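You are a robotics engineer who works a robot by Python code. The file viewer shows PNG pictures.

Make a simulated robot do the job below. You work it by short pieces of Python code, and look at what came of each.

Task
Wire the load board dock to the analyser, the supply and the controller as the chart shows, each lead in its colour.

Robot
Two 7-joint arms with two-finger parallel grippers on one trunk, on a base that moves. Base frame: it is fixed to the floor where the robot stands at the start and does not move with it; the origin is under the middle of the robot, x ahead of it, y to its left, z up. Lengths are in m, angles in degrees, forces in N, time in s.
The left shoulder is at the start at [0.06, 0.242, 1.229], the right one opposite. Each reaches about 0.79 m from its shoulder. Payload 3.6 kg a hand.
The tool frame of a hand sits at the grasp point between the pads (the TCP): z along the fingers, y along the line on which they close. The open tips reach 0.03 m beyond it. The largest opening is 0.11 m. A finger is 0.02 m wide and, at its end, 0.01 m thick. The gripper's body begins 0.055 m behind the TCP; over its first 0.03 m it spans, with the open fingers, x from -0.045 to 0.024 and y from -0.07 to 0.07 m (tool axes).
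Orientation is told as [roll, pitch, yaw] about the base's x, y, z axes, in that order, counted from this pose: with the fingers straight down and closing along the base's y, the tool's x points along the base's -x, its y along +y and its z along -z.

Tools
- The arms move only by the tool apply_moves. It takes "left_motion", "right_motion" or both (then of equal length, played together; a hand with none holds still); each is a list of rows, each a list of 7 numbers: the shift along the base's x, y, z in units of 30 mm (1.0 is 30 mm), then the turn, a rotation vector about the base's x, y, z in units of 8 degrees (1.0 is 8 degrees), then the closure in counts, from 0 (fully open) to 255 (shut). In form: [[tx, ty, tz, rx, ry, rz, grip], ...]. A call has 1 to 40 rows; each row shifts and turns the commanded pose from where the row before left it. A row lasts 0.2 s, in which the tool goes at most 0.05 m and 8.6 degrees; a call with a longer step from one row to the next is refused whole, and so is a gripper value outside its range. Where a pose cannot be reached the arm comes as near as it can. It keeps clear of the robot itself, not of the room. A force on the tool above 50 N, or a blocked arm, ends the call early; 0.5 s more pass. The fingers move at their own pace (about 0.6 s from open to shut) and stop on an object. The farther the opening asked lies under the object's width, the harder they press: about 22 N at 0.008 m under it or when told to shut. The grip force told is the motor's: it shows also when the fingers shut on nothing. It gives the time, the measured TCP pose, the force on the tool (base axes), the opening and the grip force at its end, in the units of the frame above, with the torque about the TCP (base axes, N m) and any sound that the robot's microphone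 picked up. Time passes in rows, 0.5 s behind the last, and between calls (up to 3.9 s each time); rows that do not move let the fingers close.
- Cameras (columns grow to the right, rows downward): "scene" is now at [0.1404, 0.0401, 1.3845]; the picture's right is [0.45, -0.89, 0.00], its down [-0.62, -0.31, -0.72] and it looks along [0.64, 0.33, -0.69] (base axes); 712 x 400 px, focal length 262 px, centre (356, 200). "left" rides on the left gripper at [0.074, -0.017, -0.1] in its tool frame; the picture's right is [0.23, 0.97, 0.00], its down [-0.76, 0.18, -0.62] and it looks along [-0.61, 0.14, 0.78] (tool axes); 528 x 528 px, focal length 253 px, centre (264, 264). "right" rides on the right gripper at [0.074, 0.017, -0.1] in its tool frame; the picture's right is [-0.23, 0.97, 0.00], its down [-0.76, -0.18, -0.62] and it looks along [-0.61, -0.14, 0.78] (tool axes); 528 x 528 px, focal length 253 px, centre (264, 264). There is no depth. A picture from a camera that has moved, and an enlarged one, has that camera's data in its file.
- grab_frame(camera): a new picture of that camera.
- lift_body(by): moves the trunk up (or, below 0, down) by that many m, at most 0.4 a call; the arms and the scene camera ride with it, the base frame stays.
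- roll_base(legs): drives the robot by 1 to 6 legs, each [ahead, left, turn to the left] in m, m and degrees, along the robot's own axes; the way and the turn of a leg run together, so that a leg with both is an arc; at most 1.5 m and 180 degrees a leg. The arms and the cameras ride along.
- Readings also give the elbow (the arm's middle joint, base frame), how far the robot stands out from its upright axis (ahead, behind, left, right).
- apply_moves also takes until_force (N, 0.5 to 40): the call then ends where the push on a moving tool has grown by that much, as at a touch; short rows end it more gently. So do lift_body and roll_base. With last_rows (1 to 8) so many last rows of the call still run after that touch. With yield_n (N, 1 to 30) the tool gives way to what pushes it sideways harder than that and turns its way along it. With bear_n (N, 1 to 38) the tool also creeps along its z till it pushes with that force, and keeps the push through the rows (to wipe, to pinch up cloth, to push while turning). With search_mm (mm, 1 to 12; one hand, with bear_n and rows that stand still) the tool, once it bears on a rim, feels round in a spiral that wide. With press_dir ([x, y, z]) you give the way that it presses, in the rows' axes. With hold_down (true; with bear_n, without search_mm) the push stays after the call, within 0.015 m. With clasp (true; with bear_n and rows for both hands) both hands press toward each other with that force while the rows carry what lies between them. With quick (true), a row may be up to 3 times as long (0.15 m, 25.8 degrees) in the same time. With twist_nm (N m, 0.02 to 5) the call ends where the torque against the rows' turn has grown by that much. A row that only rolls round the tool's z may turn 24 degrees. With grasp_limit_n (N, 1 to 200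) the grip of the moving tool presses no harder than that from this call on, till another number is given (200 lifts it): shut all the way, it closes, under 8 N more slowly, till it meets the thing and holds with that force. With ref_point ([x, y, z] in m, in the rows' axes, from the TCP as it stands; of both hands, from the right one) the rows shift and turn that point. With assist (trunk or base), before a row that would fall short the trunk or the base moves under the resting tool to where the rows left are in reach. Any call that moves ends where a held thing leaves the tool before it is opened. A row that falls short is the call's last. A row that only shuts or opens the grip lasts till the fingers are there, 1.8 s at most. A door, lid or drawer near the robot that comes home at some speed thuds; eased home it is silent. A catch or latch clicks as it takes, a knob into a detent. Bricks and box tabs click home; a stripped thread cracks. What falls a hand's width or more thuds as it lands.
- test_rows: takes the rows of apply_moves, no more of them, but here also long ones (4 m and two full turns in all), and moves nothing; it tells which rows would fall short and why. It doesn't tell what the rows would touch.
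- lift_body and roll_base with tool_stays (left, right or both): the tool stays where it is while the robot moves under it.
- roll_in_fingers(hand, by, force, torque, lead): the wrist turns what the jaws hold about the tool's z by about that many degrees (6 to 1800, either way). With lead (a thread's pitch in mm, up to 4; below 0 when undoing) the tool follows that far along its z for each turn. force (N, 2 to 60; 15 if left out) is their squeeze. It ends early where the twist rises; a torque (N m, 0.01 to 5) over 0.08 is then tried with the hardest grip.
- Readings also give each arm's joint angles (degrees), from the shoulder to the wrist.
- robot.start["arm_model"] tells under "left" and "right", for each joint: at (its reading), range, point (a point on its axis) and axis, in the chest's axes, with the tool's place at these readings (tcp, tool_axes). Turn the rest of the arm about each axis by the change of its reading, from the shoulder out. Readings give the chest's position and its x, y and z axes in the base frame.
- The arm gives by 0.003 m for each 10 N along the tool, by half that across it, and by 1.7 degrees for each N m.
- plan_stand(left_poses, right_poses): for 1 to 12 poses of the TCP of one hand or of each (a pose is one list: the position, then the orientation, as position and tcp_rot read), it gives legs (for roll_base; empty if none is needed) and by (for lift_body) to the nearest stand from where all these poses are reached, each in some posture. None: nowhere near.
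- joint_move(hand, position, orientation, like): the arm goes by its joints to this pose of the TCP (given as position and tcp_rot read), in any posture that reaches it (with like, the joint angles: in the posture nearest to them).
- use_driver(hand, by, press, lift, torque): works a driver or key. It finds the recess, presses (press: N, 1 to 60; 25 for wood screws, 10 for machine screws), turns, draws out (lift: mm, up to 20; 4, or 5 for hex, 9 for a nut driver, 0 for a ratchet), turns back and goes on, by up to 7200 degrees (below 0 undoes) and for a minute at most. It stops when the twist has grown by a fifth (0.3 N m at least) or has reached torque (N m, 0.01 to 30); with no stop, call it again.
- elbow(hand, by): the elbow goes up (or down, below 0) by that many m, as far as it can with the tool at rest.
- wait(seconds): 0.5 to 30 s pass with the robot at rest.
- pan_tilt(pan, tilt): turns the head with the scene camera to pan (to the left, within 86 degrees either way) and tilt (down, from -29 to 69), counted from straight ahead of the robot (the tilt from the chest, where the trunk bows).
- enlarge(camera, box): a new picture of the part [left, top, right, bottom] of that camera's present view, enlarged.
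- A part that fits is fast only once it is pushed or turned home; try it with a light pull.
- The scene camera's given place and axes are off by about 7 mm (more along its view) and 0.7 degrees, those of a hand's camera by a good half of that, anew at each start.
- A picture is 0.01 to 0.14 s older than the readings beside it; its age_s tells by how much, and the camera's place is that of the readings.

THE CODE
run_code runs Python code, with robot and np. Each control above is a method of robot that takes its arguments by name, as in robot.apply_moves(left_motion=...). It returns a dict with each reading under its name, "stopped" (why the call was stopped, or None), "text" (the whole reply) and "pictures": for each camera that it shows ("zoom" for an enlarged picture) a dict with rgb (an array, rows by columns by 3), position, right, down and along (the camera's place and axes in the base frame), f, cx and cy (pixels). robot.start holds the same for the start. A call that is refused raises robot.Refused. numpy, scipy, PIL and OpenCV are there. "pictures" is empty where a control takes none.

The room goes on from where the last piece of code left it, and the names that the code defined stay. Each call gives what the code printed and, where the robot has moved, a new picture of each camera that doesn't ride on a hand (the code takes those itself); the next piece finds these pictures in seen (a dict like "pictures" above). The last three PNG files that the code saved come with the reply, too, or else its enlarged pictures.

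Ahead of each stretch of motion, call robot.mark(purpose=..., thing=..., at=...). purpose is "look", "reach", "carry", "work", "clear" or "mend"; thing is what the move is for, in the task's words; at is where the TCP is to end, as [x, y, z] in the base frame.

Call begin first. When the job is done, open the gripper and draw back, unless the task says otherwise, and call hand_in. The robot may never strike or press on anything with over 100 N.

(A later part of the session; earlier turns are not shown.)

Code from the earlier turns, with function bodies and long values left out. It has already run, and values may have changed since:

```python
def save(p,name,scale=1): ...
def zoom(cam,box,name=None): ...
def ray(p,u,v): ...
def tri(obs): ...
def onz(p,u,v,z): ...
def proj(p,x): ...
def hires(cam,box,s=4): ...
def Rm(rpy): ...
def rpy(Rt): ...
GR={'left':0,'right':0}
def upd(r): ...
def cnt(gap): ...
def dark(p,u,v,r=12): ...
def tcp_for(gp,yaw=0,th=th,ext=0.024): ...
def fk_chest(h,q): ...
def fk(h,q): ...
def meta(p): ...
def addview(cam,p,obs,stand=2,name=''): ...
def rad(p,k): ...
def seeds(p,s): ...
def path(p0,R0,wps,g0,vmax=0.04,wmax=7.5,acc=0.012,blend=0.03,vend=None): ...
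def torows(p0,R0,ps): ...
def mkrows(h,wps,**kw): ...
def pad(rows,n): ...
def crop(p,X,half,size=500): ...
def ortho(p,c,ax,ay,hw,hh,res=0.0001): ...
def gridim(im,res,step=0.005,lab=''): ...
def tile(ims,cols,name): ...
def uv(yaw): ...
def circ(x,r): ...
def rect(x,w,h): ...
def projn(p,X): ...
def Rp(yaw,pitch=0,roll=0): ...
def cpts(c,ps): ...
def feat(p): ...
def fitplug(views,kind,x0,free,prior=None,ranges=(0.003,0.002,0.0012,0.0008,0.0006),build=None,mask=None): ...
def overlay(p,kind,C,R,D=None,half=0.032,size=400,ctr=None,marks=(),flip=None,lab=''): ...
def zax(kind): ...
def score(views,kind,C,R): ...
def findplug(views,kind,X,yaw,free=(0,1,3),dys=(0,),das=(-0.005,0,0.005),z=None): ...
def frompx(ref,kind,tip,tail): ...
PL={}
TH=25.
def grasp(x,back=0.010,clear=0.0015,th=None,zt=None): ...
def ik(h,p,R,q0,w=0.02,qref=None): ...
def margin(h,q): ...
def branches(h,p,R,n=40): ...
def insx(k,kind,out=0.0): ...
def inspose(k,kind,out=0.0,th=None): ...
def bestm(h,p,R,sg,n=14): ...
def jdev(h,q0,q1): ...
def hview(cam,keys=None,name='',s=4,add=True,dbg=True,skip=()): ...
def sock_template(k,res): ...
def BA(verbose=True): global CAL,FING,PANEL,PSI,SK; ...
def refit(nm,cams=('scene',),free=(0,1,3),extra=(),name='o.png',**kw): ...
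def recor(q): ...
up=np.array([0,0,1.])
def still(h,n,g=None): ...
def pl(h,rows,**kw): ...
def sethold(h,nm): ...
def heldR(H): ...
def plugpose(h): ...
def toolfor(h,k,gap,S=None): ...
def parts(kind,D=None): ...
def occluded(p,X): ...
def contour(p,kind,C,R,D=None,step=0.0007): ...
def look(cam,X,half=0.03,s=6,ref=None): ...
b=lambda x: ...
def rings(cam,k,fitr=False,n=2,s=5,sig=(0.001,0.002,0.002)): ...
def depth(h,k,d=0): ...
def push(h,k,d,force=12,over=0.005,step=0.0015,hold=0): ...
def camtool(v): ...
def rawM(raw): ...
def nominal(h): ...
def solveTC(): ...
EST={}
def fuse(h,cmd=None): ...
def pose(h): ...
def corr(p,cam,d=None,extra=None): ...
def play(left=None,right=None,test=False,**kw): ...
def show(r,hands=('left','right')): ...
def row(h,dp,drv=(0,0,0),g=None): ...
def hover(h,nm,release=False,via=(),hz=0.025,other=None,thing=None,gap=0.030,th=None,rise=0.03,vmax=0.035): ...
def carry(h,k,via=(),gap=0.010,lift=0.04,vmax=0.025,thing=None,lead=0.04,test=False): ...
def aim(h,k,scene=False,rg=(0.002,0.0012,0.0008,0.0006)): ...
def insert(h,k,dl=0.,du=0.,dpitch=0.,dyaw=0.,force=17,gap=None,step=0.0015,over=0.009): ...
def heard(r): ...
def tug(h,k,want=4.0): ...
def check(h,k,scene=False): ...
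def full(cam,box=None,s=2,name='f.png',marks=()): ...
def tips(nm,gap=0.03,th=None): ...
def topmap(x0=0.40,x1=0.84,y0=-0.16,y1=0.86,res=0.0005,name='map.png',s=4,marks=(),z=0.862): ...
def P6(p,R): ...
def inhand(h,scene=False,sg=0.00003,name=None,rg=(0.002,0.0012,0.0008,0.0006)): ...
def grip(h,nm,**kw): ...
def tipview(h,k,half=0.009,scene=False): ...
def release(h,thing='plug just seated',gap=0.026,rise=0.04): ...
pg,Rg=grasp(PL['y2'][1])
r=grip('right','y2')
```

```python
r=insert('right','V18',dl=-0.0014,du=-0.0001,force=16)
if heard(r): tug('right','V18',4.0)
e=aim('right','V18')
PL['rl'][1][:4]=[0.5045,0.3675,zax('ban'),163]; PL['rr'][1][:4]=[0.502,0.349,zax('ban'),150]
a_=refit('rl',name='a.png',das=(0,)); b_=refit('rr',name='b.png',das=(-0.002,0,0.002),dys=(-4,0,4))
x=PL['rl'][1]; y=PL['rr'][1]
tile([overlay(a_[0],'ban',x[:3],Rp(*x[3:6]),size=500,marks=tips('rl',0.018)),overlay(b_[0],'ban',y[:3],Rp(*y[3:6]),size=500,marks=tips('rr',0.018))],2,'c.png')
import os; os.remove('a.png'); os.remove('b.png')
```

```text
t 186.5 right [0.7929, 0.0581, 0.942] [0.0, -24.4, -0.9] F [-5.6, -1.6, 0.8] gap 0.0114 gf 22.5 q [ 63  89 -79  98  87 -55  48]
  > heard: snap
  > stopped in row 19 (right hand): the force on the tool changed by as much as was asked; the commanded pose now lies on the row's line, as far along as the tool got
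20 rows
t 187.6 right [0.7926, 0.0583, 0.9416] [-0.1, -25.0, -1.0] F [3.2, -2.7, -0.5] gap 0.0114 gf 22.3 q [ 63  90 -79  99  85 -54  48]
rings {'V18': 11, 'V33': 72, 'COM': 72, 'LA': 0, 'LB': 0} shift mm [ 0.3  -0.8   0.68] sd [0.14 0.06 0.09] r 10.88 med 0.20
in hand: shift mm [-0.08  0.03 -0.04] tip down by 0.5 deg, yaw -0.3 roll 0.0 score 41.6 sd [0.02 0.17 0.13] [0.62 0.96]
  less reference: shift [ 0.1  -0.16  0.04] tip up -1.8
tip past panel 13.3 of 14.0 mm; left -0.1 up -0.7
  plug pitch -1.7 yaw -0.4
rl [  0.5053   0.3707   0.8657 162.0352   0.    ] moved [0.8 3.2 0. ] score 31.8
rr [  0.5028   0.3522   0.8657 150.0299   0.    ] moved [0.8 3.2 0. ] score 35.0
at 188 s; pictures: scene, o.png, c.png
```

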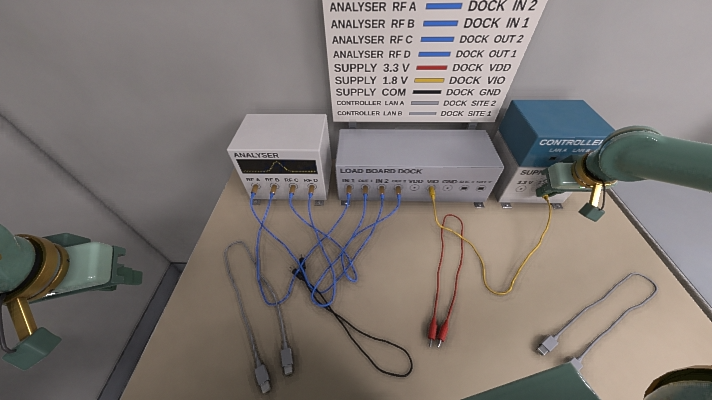

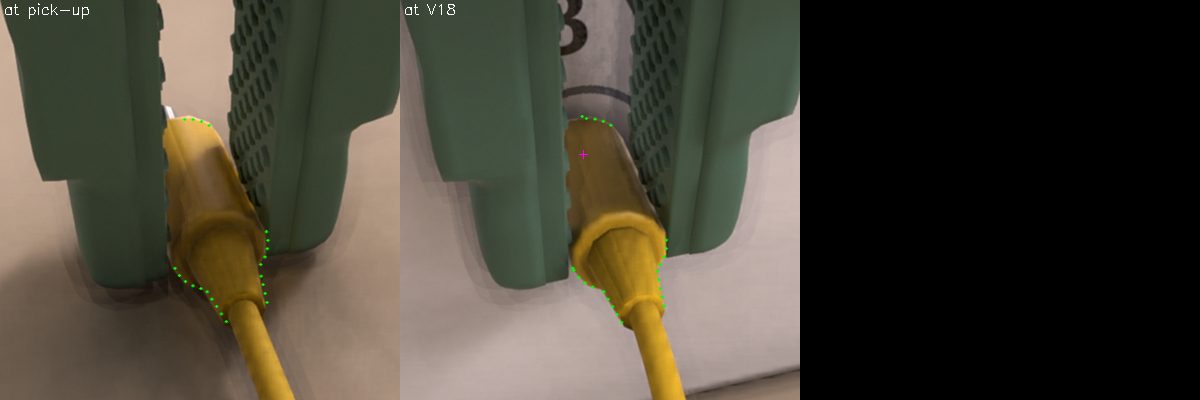

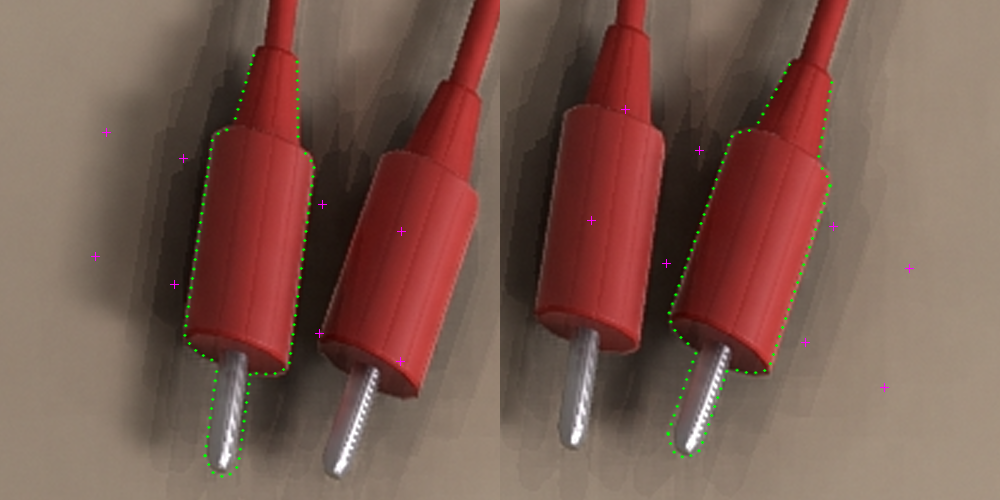

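```python
pg,Rg=grasp(PL['rl'][1],back=0.031); g=cnt(0.014)
def redrows(w): return mkrows('right',w+[(np.array([0.70,0.12,1.0]),Rm([0,-TH,25]),g),(np.array([0.60,0.27,0.98]),Rm([0,-TH,100]),g),(pg+up*0.022,Rg,g)],vmax=0.04,wmax=8,acc=0.01)
p0,R0=pose('right'); t=pl('right',redrows([(p0+[-0.012,0,0.04],R0,200)]),test=True)
if 'every row' in t['text']:
    w=release('right','plug in supply 1.8 V')
    robot.mark(purpose='reach',thing='red lead, for VDD',at=list(map(float,pg)))
    r=pl('right',redrows(w))
    vs=refit('rl',cams=('right',),das=(0,)); refit('rr',cams=('right',),das=(0,))
    x=PL['rl'][1]; v=look('right',x[:3],half=0.045); p,R=grasp(x,back=0.031)
    tile([overlay(v,'ban',x[:3],Rp(*x[3:6]),size=600,half=0.04,ctr=x[:3]-uv(x[3])[0]*0.01,marks=[p+R@np.array([sx*0.01,sy*(0.007+t),0.03]) for sx in(-1,1) for sy in(-1,1) for t in(0,0.01)])],1,'o.png')
```

```text
25 rows: every row is in reach
t 189.2 right [0.7924, 0.0577, 0.9417] [-0.1, -25.0, -1.0] F [1.1, 0.7, -0.5] gap 0.0259 gf 0.0 q [ 63  90 -79  99  85 -54  48]
t 194.5 right [0.5354, 0.3602, 0.913] [0.3, -25.3, 162.1] F [0.6, 0.2, 0.3] gap 0.0136 gf 0.0 q [ 65  61 -86 130 116 -92 -54]
rl [  0.5021   0.3707   0.8657 161.8031   0.    ] moved [-3.1 -0.   0. ] score 30.5
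rr [  0.4999   0.352    0.8657 150.5617   0.    ] moved [-2.9 -0.2  0. ] score 37.0
at 195 s; pictures: scene, o.png
```

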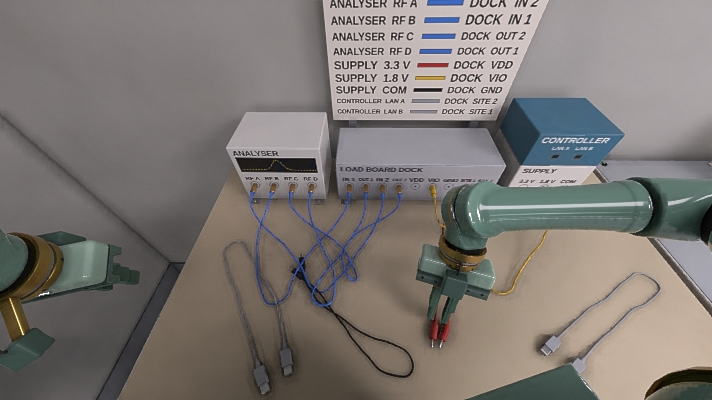

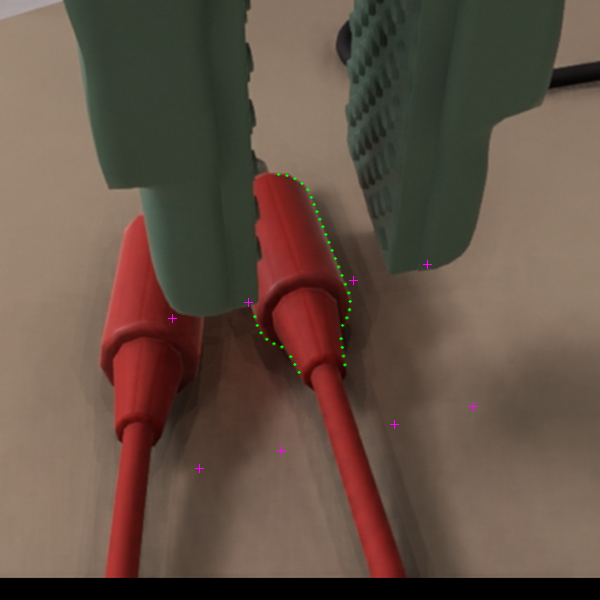

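```python
PL['rl'][1][:2]=[0.5036,0.3707]; PL['rr'][1][:2]=[0.5013,0.3521]
pg,Rg=grasp(PL['rl'][1],back=0.032,clear=0.002); g=GR['right']
robot.mark(purpose='reach',thing='red lead: make room beside its plug',at=list(map(float,pg)))
rows=mkrows('right',[(pg,Rg,g)],vmax=0.010,acc=0.006,vend=0.003)+still('right',1,g)
rows+=[[0,0,0,0,0,0,cnt(w)] for w in(0.020,0.026,0.032,0.038)]
r=pl('right',rows)
refit('rr',cams=('right',),das=(0,),dys=(-15,-5,5))
x=PL['rl'][1]; v=look('right',x[:3],half=0.05); sc=look('scene',x[:3],half=0.04)
tile([overlay(v,'ban',x[:3],Rp(*x[3:6]),size=550,half=0.045,marks=tips('rl',0.018)),overlay(sc,'ban',x[:3],Rp(*x[3:6]),size=550,half=0.04,marks=tips('rl',0.018))],2,'o.png')
```

```text
t 196.6 right [0.5392, 0.3595, 0.896] [0.3, -24.8, 161.2] F [2.3, 0.5, 9.3] gap 0.0377 gf 0.1 q [ 62  61 -86 128 113 -90 -56]
rr [  0.4978   0.3542   0.8657 134.5421   0.    ] moved [-3.5  2.1  0. ] score 9.4
at 197 s; pictures: scene, o.png
```

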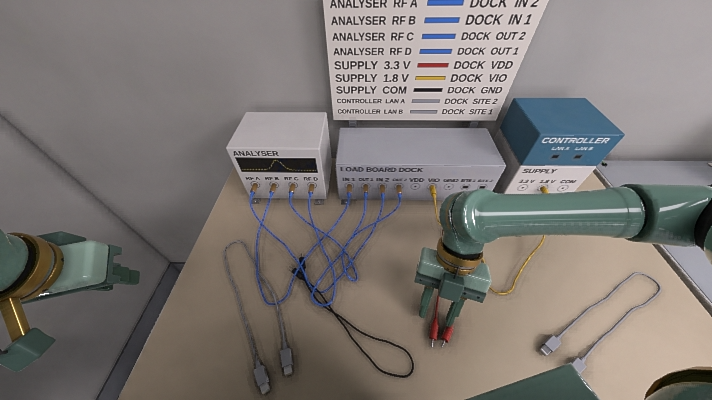

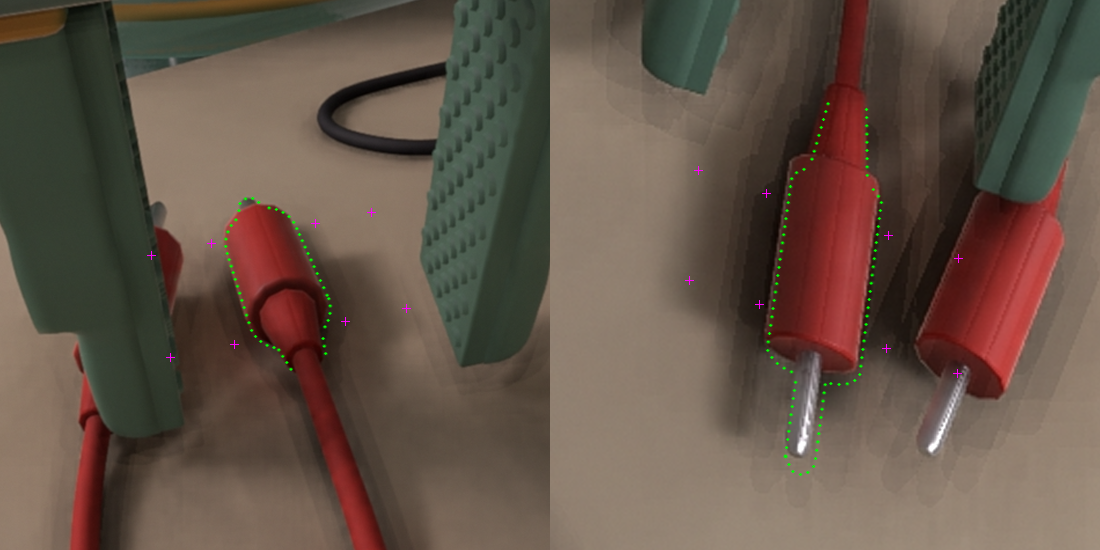

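```python
PL['rl'][1][:2]=[0.5045,0.3708]
pg,Rg=grasp(PL['rl'][1]); p0,R0=pose('right'); pc=grasp(PL['rl'][1],back=0.032,clear=0.002)[0]; pc[:2]=[0.5385,0.3595]
EST['right']=(np.array([p0[0],p0[1],pc[2]]),R0); p0,R0=pose('right')
robot.mark(purpose='reach',thing='red lead, for VDD',at=list(map(float,pg)))
r=pl('right',mkrows('right',[(p0+up*0.014,R0,GR['right']),(pg+up*0.016,Rg,cnt(0.0175))],vmax=0.012,acc=0.006,blend=0.005))
vs=refit('rl',cams=('right','scene'),das=(0,))
x=PL['rl'][1]
tile([overlay(v,'ban',x[:3],Rp(*x[3:6]),size=500,half=0.033,marks=tips('rl',0.0175)) for v in vs],2,'o.png')
```

```text
t 198.0 right [0.518, 0.3665, 0.9079] [-0.2, -24.7, 161.9] F [0.2, 0.8, 0.1] gap 0.0173 gf 0.1 q [ 63  61 -86 133 112 -91 -51]
rl [  0.5049   0.3706   0.8657 161.3469   0.    ] moved [ 0.4 -0.2  0. ] score 23.3
at 198 s; pictures: scene, o.png
```

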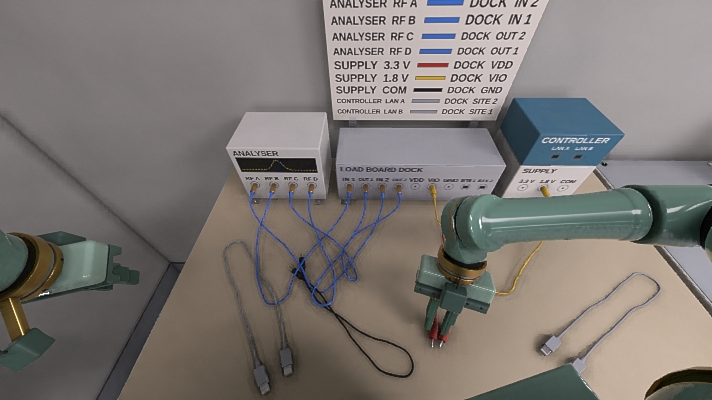

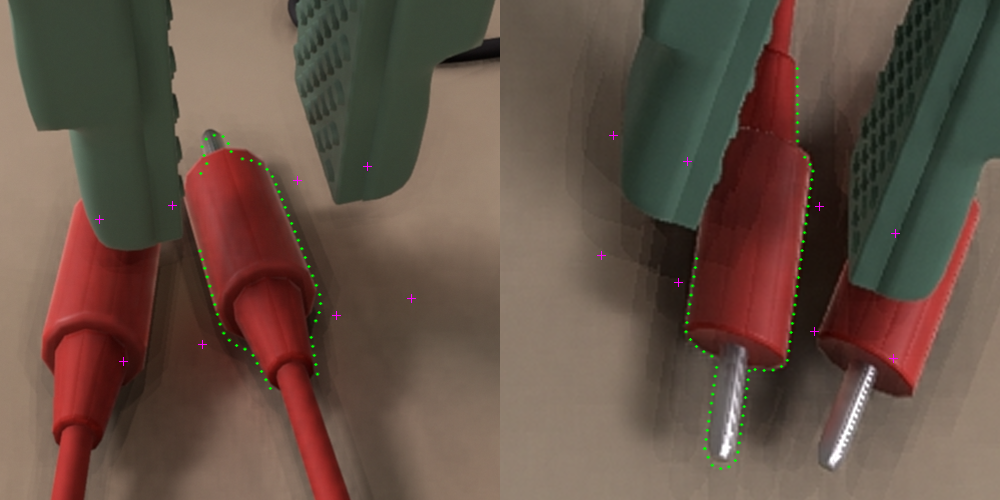

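```python
v=look('right',[0.503,0.347,0.866],half=0.045); sc=look('scene',[0.503,0.347,0.866])
xs,s1_=findplug([sc],'ban',[0.502,0.347,0.8657],147,dys=(-6,0,6),das=(-0.002,0,0.002)); xh,s2_=findplug([v],'ban',[0.500,0.347,0.8657],147,dys=(-6,0,6),das=(-0.002,0,0.002))
ls,_=findplug([sc],'ban',PL['rl'][1][:3],162,das=(0,)); lh,_=findplug([v],'ban',PL['rl'][1][:3],162,das=(0,0.003))
print(xs,xh,ls,lh)
for A,B in((ls,xs),(lh,xh)):
    a_,n_=uv(A[3]); 
    for s_ in(-0.0128,0,0.0128):
        P=B[:3]+uv(B[3])[0]*s_-A[:3]; print('along %.1f lateral %.1f'%(P@a_*1000,P@n_*1000),end=' | ')
    print()
tile([overlay(v,'ban',xh[:3],Rp(*xh[3:6]),size=400),overlay(sc,'ban',xs[:3],Rp(*xs[3:6]),size=400)],2,'o.png')
```

```text
[  0.5032   0.348    0.8657 147.9706   0.       0.    ] [  0.4992   0.3507   0.8657 151.8835   0.       0.    ] [  0.5053   0.3708   0.8657 161.1199   0.       0.    ] [  0.5027   0.3711   0.8657 161.9574   0.       0.    ]
along -17.9 lateral -25.1 | along -5.4 lateral -22.2 | along 7.1 lateral -19.3 | 
along -15.6 lateral -22.7 | along -3.0 lateral -20.5 | along 9.6 lateral -18.2 |
at 198 s; pictures: o.png
```

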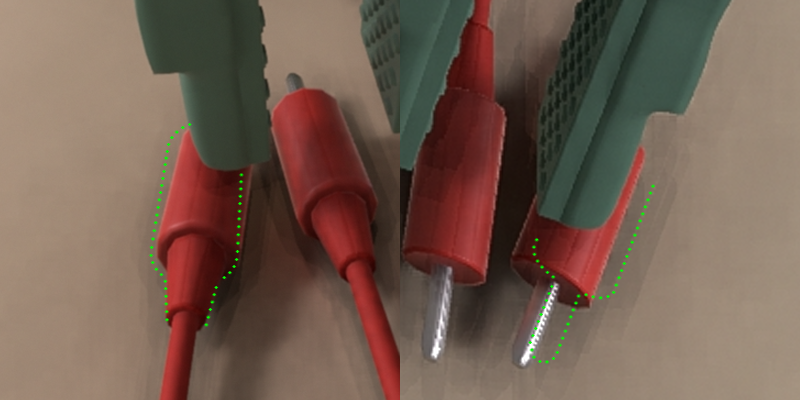

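```python
x=PL['rl'][1]; x[:2]=[0.5045,0.3709]; x[3]=161.7
pg,Rg=grasp(x,back=0.0335,clear=0.002); p0,R0=pose('right'); g=cnt(0.012); n_=uv(x[3])[1]
robot.mark(purpose='mend',thing='red plug: part it from its neighbour',at=list(map(float,pg+n_*0.02)))
r=pl('right',mkrows('right',[(pg+up*0.016,Rg,g),(pg,Rg,g)],vmax=0.012,acc=0.006,vend=0.003,blend=0.004)+still('right',1,g))
if abs(r['right_force'][2])<4:
    r=pl('right',still('right',1,255))
    p0,R0=pose('right'); r=pl('right',mkrows('right',[(p0+n_*0.021+up*0.001,R0,255)],vmax=0.008,acc=0.005))
print(n_)
X=x[:3]+n_*0.021
v=look('right',X,half=0.05); sc=look('scene',X,half=0.04)
tile([overlay(v,'ban',X,Rp(*x[3:6]),size=500,half=0.04),overlay(sc,'ban',X,Rp(*x[3:6]),size=500,half=0.04)],2,'o.png')
```

```text
t 199.5 right [0.541, 0.3603, 0.8938] [-0.1, -24.9, 162.0] F [-0.1, -0.2, 0.2] gap 0.0125 gf 0.1 q [ 62  61 -86 127 112 -90 -57]
t 200.0 right [0.5407, 0.3605, 0.8939] [-0.1, -24.9, 162.0] F [0.8, -0.3, 1.4] gap 0.002 gf 22.4 q [ 62  61 -86 127 112 -90 -57]
t 201.1 right [0.5468, 0.3784, 0.8953] [0.1, -25.0, 162.1] F [-0.9, -1.5, 1.3] gap 0.0016 gf 22.6 q [ 63  57 -86 125 113 -91 -55]
[0.314  0.9494 0.    ]
at 201 s; pictures: scene, o.png
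```

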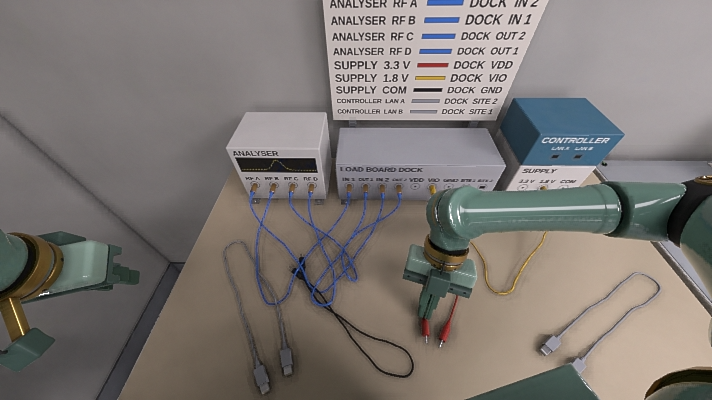

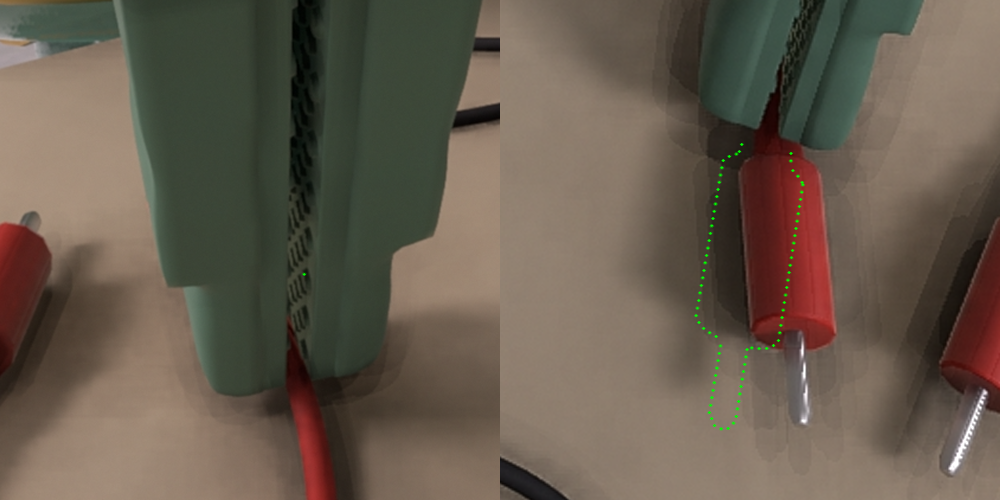

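```python
X,yaw=frompx(crop(sc,X,0.04,500),'ban',(303,425),(268,110)); PL['rl'][1][:4]=[*X,yaw]
x,s=findplug([sc],'ban',X,yaw,dys=(-3,0,3)); print(x,s); PL['rl']=('ban',x)
pg,Rg=grasp(x); p0,R0=pose('right'); g=cnt(0.021)
robot.mark(purpose='reach',thing='red lead, for VDD',at=list(map(float,pg)))
rows=still('right',1,g); GR['right']=g
r=pl('right',rows+mkrows('right',[(p0+up*0.018,R0,g),(pg+up*0.018,Rg,g)],vmax=0.014,acc=0.006,blend=0.006))
sv=refit('rl',cams=('scene',),das=(0,),dys=(-3,0,3)); xs=PL['rl'][1].copy()
vs=refit('rl',cams=('right',),das=(0,0.002)); x=PL['rl'][1]
tile([overlay(vs[0],'ban',x[:3],Rp(*x[3:6]),size=450,marks=tips('rl',0.021)),overlay(sv[0],'ban',xs[:3],Rp(*xs[3:6]),size=450)],2,'o.png')
```

```text
[  0.5109   0.3852   0.8657 175.3284   0.       0.    ] 31.064712524414062
t 203.2 right [0.5246, 0.3837, 0.91] [-0.4, -25.3, 175.4] F [-1.3, -0.1, 0.3] gap 0.0207 gf 0.0 q [ 66  54 -88 128 117 -98 -57]
rl [  0.5082   0.3833   0.8657 168.1706   0.    ] moved [-2.7 -1.9  0. ] score 17.8
rl [  0.5052   0.3831   0.8657 161.9352   0.    ] moved [-2.9 -0.2  0. ] score 30.0
at 203 s; pictures: scene, o.png
```

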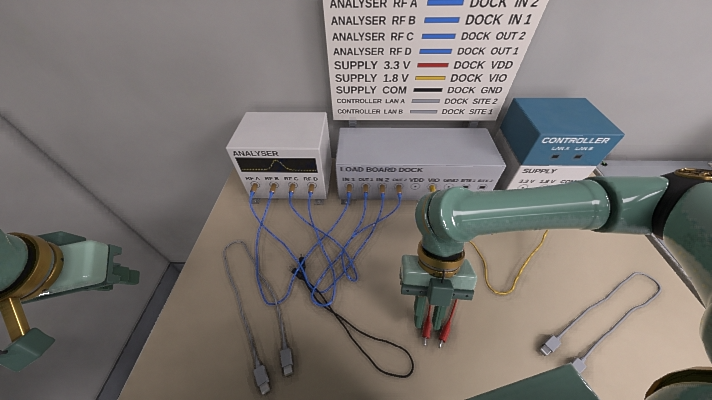

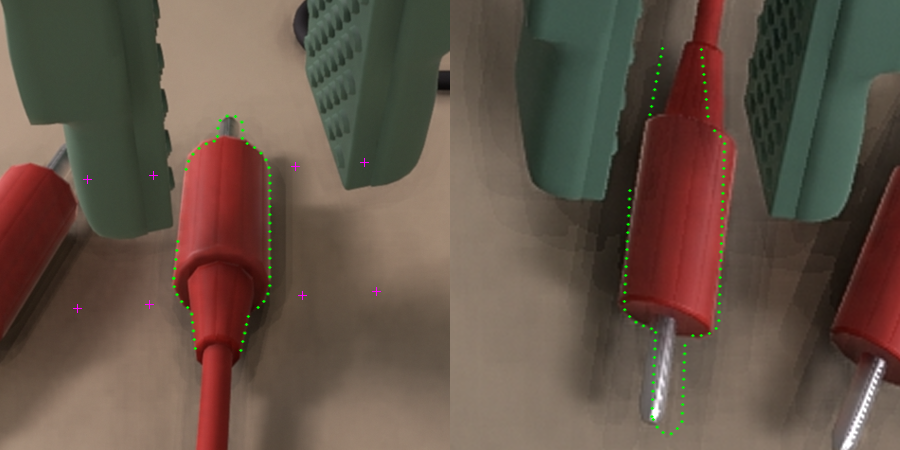

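```python
PL['rl'][1][:2]=[0.5067,0.3828]
r=grip('right','rl')
if 0.008<r['right_finger_gap']<0.0135:
    p0,R0=pose('right')
    via=[(np.array([0.56,0.40,0.99]),Rm([0,-TH,135])),(np.array([0.66,0.40,1.0]),Rm([0,-TH,55]))]
    t=carry('right','VDD',gap=0.008,lift=0.03,via=via,vmax=0.035,test=True)
    if 'every row' in t['text']:
        carry('right','VDD',gap=0.008,lift=0.03,via=via,vmax=0.035); e=aim('right','VDD'); tipview('right','VDD')
```

```text
t 205.0 right [0.5205, 0.3784, 0.8916] [-0.1, -25.2, 162.0] F [0.7, 0.7, -0.9] gap 0.0115 gf 21.9 q [ 61  58 -87 130 110 -90 -51]
held {'nm': 'rl', 'kind': 'ban', 'c': array([-0.0011,  0.    ,  0.0301]), 'th': np.float64(25.11322635007774), 'yaw': 0.0, 'roll': 0.0, 'c0': array([-0.0011,  0.    ,  0.0301]), 'th0': np.float64(25.11322635007774)}
ref c0 [-3.19 -0.78 31.07] yaw -1.6
in hand: shift mm [-0.4   0.4  -0.18] tip down by 3.1 deg, yaw 0.1 roll 0.0 score 40.5 sd [0.02 0.24 0.17] [0.7  0.98]
30 rows: every row is in reach
t 211.3 right [0.7759, 0.3675, 0.941] [0.0, -24.9, -0.8] F [-0.4, 1.3, 0.5] gap 0.0115 gf 22.2 q [ 73  53 -83 114  76 -96 109]
rings {'VDD': 24, 'VIO': 19, 'OUT2': 48, 'IN2': 54, 'GND': 72} shift mm [ 0.6  -0.11  0.38] sd [0.12 0.05 0.08] r 10.88 med 0.23
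in hand: shift mm [-0.32  0.46 -0.13] tip down by 1.9 deg, yaw 0.8 roll 0.0 score 42.9 sd [0.02 0.27 0.2 ] [0.79 0.99]
  less reference: shift [0.08 0.05 0.06] tip up -1.2
tip past panel -8.3 of 14.0 mm; left -0.2 up -0.9
  plug pitch -1.3 yaw 0.9
at 211 s; pictures: scene, o.png, t.png
```

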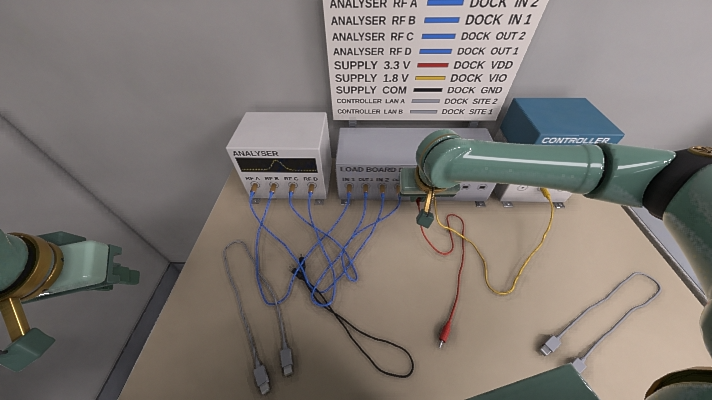

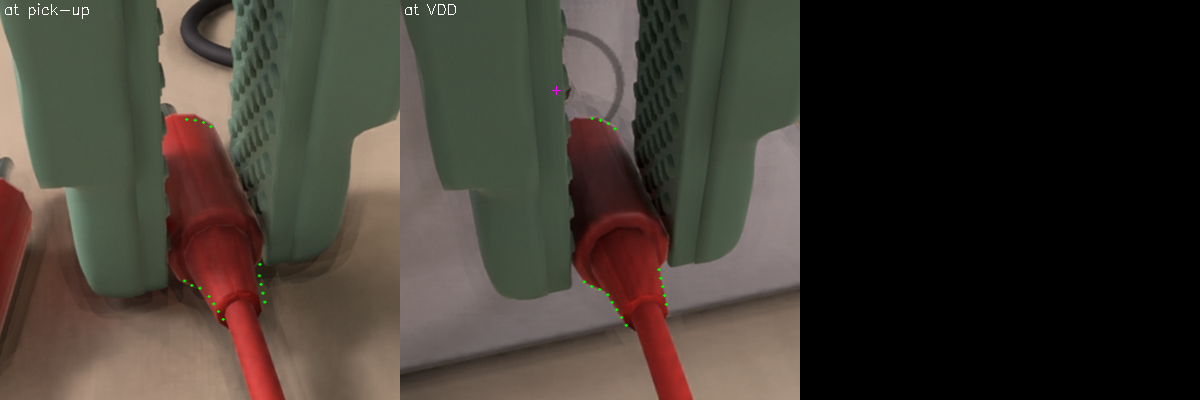

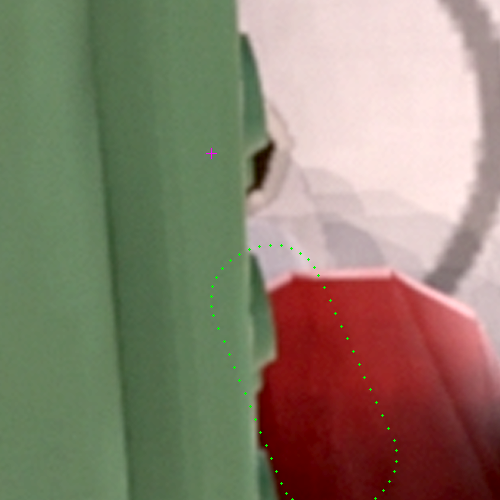

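```python
r=insert('right','VDD',dl=0.0001,du=0.0004,force=16)
if heard(r): tug('right','VDD',4.0)
e=aim('right','VDD')
PL['rr'][1][:4]=[0.503,0.351,zax('ban'),149]; sv=refit('rr',name='s.png',das=(-0.002,0,0.002),dys=(-3,0,3))
```

```text
t 216.0 right [0.7983, 0.3673, 0.9391] [-0.4, -24.2, -0.7] F [-4.6, -2.3, 0.8] gap 0.0115 gf 22.5 q [ 73  51 -82 108  78 -94 105]
  > heard: snap
  > stopped in row 20 (right hand): the force on the tool changed by as much as was asked; the commanded pose now lies on the row's line, as far along as the tool got
20 rows
t 217.1 right [0.7981, 0.3674, 0.9389] [-0.2, -24.8, -1.1] F [0.6, -2.0, -2.6] gap 0.0115 gf 21.4 q [ 73  51 -82 108  77 -94 106]
rings {'VDD': 8, 'VIO': 36, 'OUT2': 50, 'IN2': 54, 'GND': 72} shift mm [ 0.63 -0.52 -0.37] sd [0.1  0.05 0.07] r 10.88 med 0.18
in hand: shift mm [-0.22  0.21 -0.1 ] tip down by 1.9 deg, yaw -0.2 roll 0.0 score 40.4 sd [0.02 0.29 0.19] [0.87 1.15]
  less reference: shift [ 0.18 -0.19  0.08] tip up -1.2
tip past panel 14.5 of 14.0 mm; left -0.7 up -1.7
  plug pitch -1.5 yaw -0.4
rr [  0.5021   0.3518   0.8657 147.6314   0.    ] moved [-0.9  0.8  0. ] score 34.3
at 217 s; pictures: scene, o.png, s.png
```

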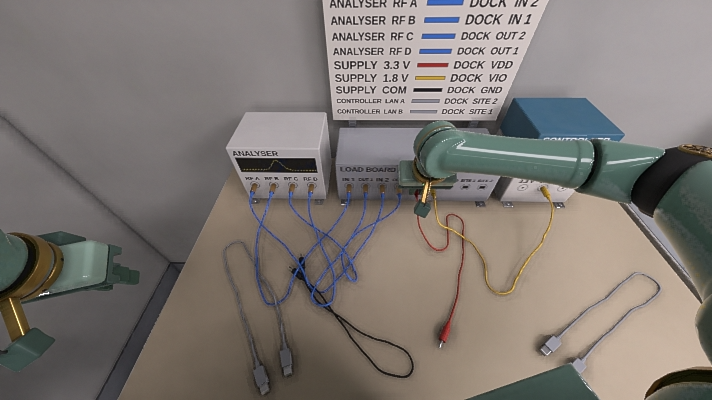

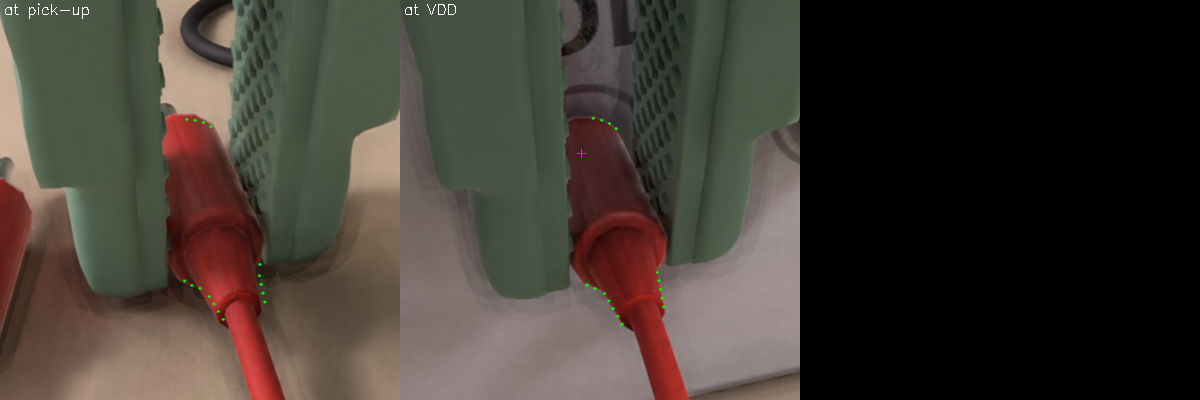

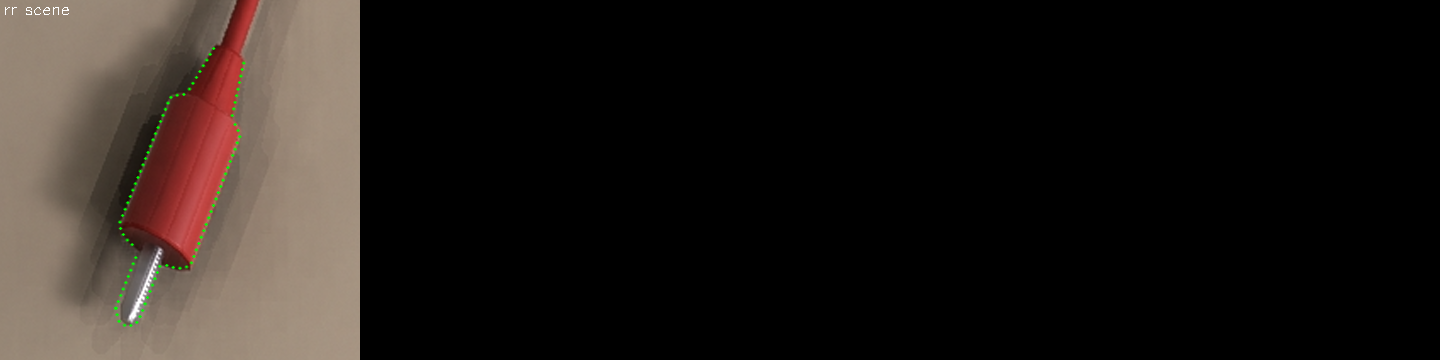

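```python
x0_=pose('right')[0]; r=tug('right','VDD',5.0)
if r['right_force'][0]>2 and abs(pose('right')[0][0]-x0_[0])<0.0015:
    pg,Rg=grasp(PL['rr'][1])
    r=hover('right','rr',release=True,via=[(np.array([0.69,0.36,0.99]),Rm([0,-TH,35])),(pg+[0.02,0,0.06],Rm([0,-TH,125]))],thing='other plug of the red lead, for 3.3 V',gap=0.026,rise=0.04,vmax=0.04)
    xs=PL['rr'][1].copy(); vs=refit('rr',cams=('right',),das=(0,0.002)); print(xs)
```

```text
t 218.0 right [0.7979, 0.3674, 0.9387] [-0.2, -25.0, -1.2] F [4.9, -2.1, -4.5] gap 0.0115 gf 21.4 q [ 73  51 -82 109  77 -94 106]
t 219.0 right [0.7972, 0.3666, 0.9405] [-0.2, -25.0, -1.2] F [0.2, 0.1, -0.3] gap 0.026 gf 0.0 q [ 73  51 -82 109  77 -94 106]
t 224.4 right [0.5118, 0.345, 0.918] [0.1, -25.1, 147.5] F [0.1, -0.4, -0.3] gap 0.026 gf 0.1 q [ 63  70 -87 138 108 -82 -45]
rr [  0.5016   0.3518   0.8657 148.0608   0.    ] moved [-0.5 -0.   0. ] score 34.0
[  0.5021   0.3518   0.8657 147.6314   0.       0.    ]
at 224 s; pictures: scene, o.png
```

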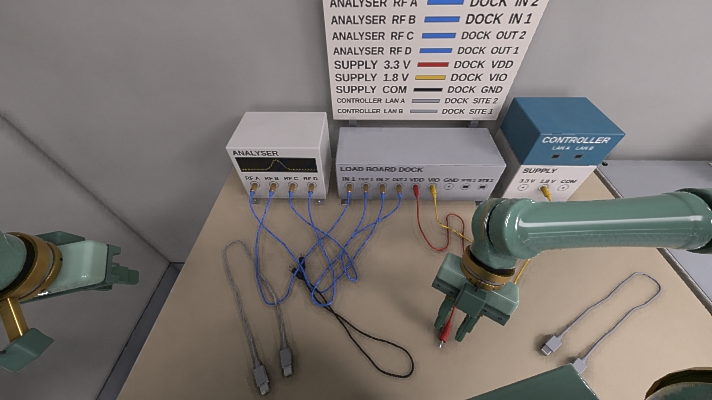

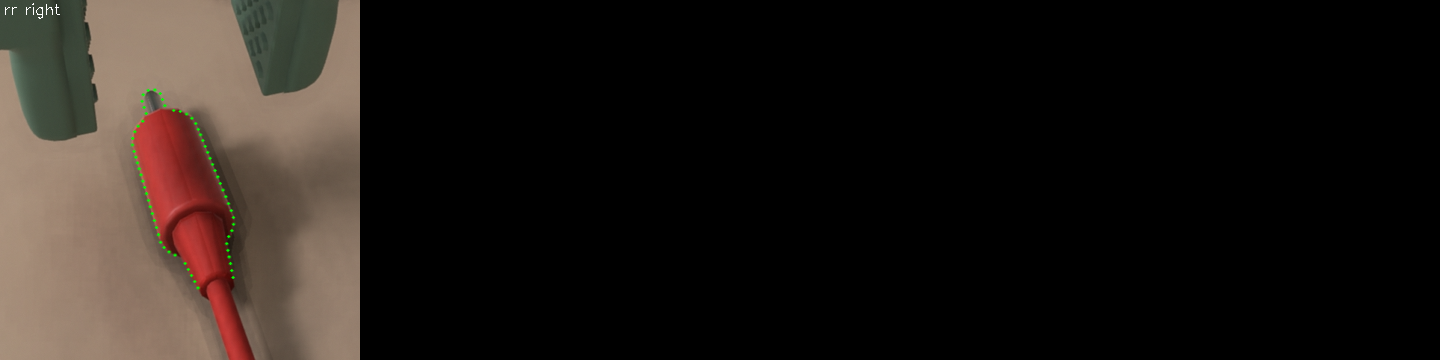

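```python
r=grip('right','rr')
if 0.008<r['right_finger_gap']<0.0135:
    via=[(np.array([0.58,0.29,0.98]),Rm([0,-TH,120])),(np.array([0.68,0.17,0.99]),Rm([0,-TH,50]))]
    t=carry('right','V33',gap=0.008,lift=0.025,via=via,vmax=0.035,test=True)
    if 'every row' in t['text']:
        carry('right','V33',gap=0.008,lift=0.025,via=via,vmax=0.035); e=aim('right','V33'); tipview('right','V33',scene=True)
```

```text
t 226.2 right [0.511, 0.3438, 0.8927] [0.2, -25.0, 148.1] F [1.3, -0.1, 0.7] gap 0.0117 gf 21.7 q [ 59  69 -88 135 104 -80 -48]
held {'nm': 'rr', 'kind': 'ban', 'c': array([-0.    ,  0.    ,  0.0299]), 'th': np.float64(25.0213856675193), 'yaw': 0.0, 'roll': 0.0, 'c0': array([-0.    ,  0.    ,  0.0299]), 'th0': np.float64(25.0213856675193)}
ref c0 [-0.57 -0.17 30.18] yaw 0.0
in hand: shift mm [-0.02  0.03 -0.01] tip down by 0.8 deg, yaw 0.2 roll 0.0 score 35.9 sd [0.02 0.18 0.14] [0.66 0.99]
28 rows: every row is in reach
t 232.0 right [0.7735, 0.1063, 0.9416] [-0.2, -25.1, -0.6] F [0.2, -0.3, -0.6] gap 0.0117 gf 22.5 q [ 64  90 -80 109  79 -59  62]
rings {'V33': 25, 'V18': 28, 'COM': 72, 'S2': 72, 'LA': 0} shift mm [ 0.63 -0.8  -0.67] sd [0.13 0.06 0.09] r 10.88 med 0.39
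in hand: shift mm [ 0.06 -0.02  0.03] tip down by -0.2 deg, yaw -0.1 roll 0.0 score 43.2 sd [0.02 0.18 0.14] [0.64 1.04]
  less reference: shift [ 0.08 -0.05  0.04] tip up -1.0
tip past panel -8.7 of 14.0 mm; left 0.5 up 0.3
  plug pitch -1.0 yaw 0.1
at 232 s; pictures: scene, o.png, t.png
```

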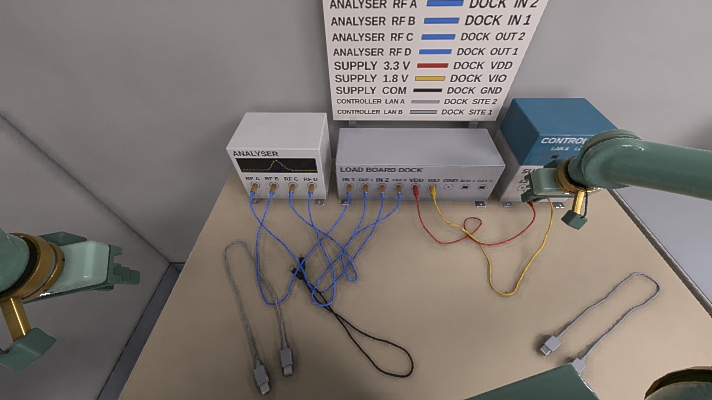

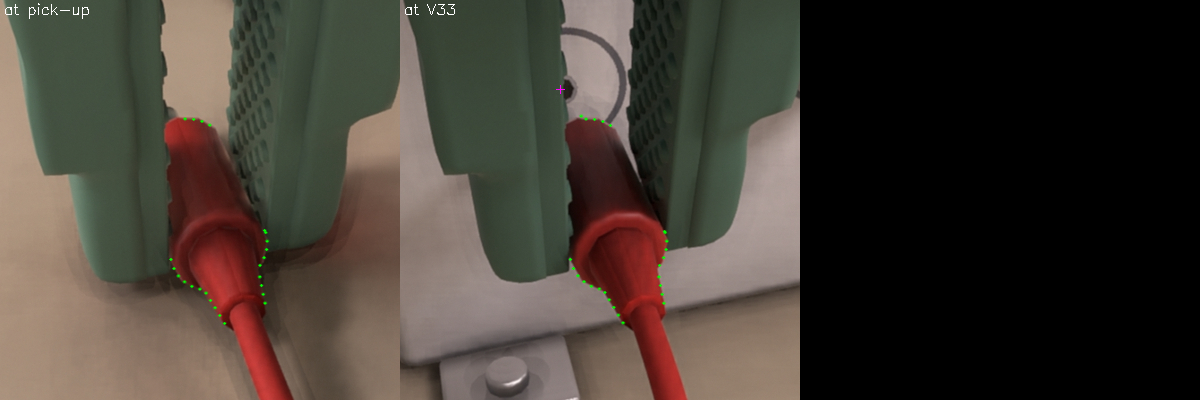

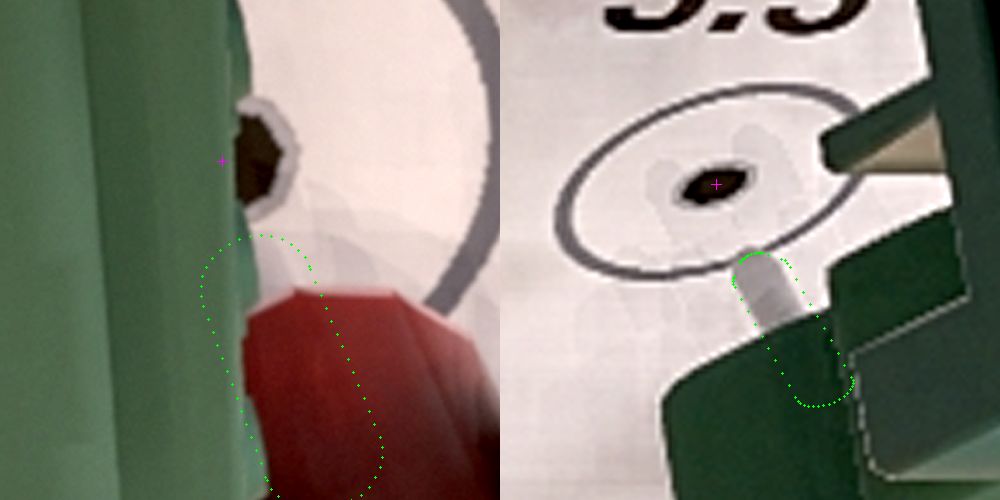

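```python
r=insert('right','V33',dl=-0.0005,du=-0.0006,force=16)
if heard(r): tug('right','V33',4.5)
e=aim('right','V33')
big=topmap(0.40,0.72,0.36,0.84,res=0.0003,name='map.png',s=6)
```

```text
t 236.3 right [0.7948, 0.1055, 0.9396] [-0.4, -24.2, -0.6] F [-4.0, -0.1, 1.1] gap 0.0116 gf 22.3 q [ 65  86 -78 104  82 -61  59]
  > heard: snap
  > stopped in row 19 (right hand): the force on the tool changed by as much as was asked; the commanded pose now lies on the row's line, as far along as the tool got
20 rows
t 237.4 right [0.7944, 0.1054, 0.9394] [-0.1, -25.2, -0.9] F [1.2, -0.2, 2.3] gap 0.0116 gf 21.9 q [ 64  87 -78 104  81 -60  60]
rings {'V33': 10, 'V18': 56, 'COM': 72, 'S2': 72, 'LA': 0} shift mm [ 0.47 -0.7  -1.1 ] sd [0.1  0.06 0.07] r 10.88 med 0.16
in hand: shift mm [ 0.16 -0.05  0.09] tip down by 1.3 deg, yaw -0.3 roll 0.0 score 40.7 sd [0.02 0.19 0.13] [0.64 0.98]
  less reference: shift [ 0.19 -0.07  0.1 ] tip up 0.5
tip past panel 12.8 of 14.0 mm; left -0.0 up 0.3
  plug pitch 0.6 yaw -0.1
at 237 s; pictures: scene, o.png, map.png
```

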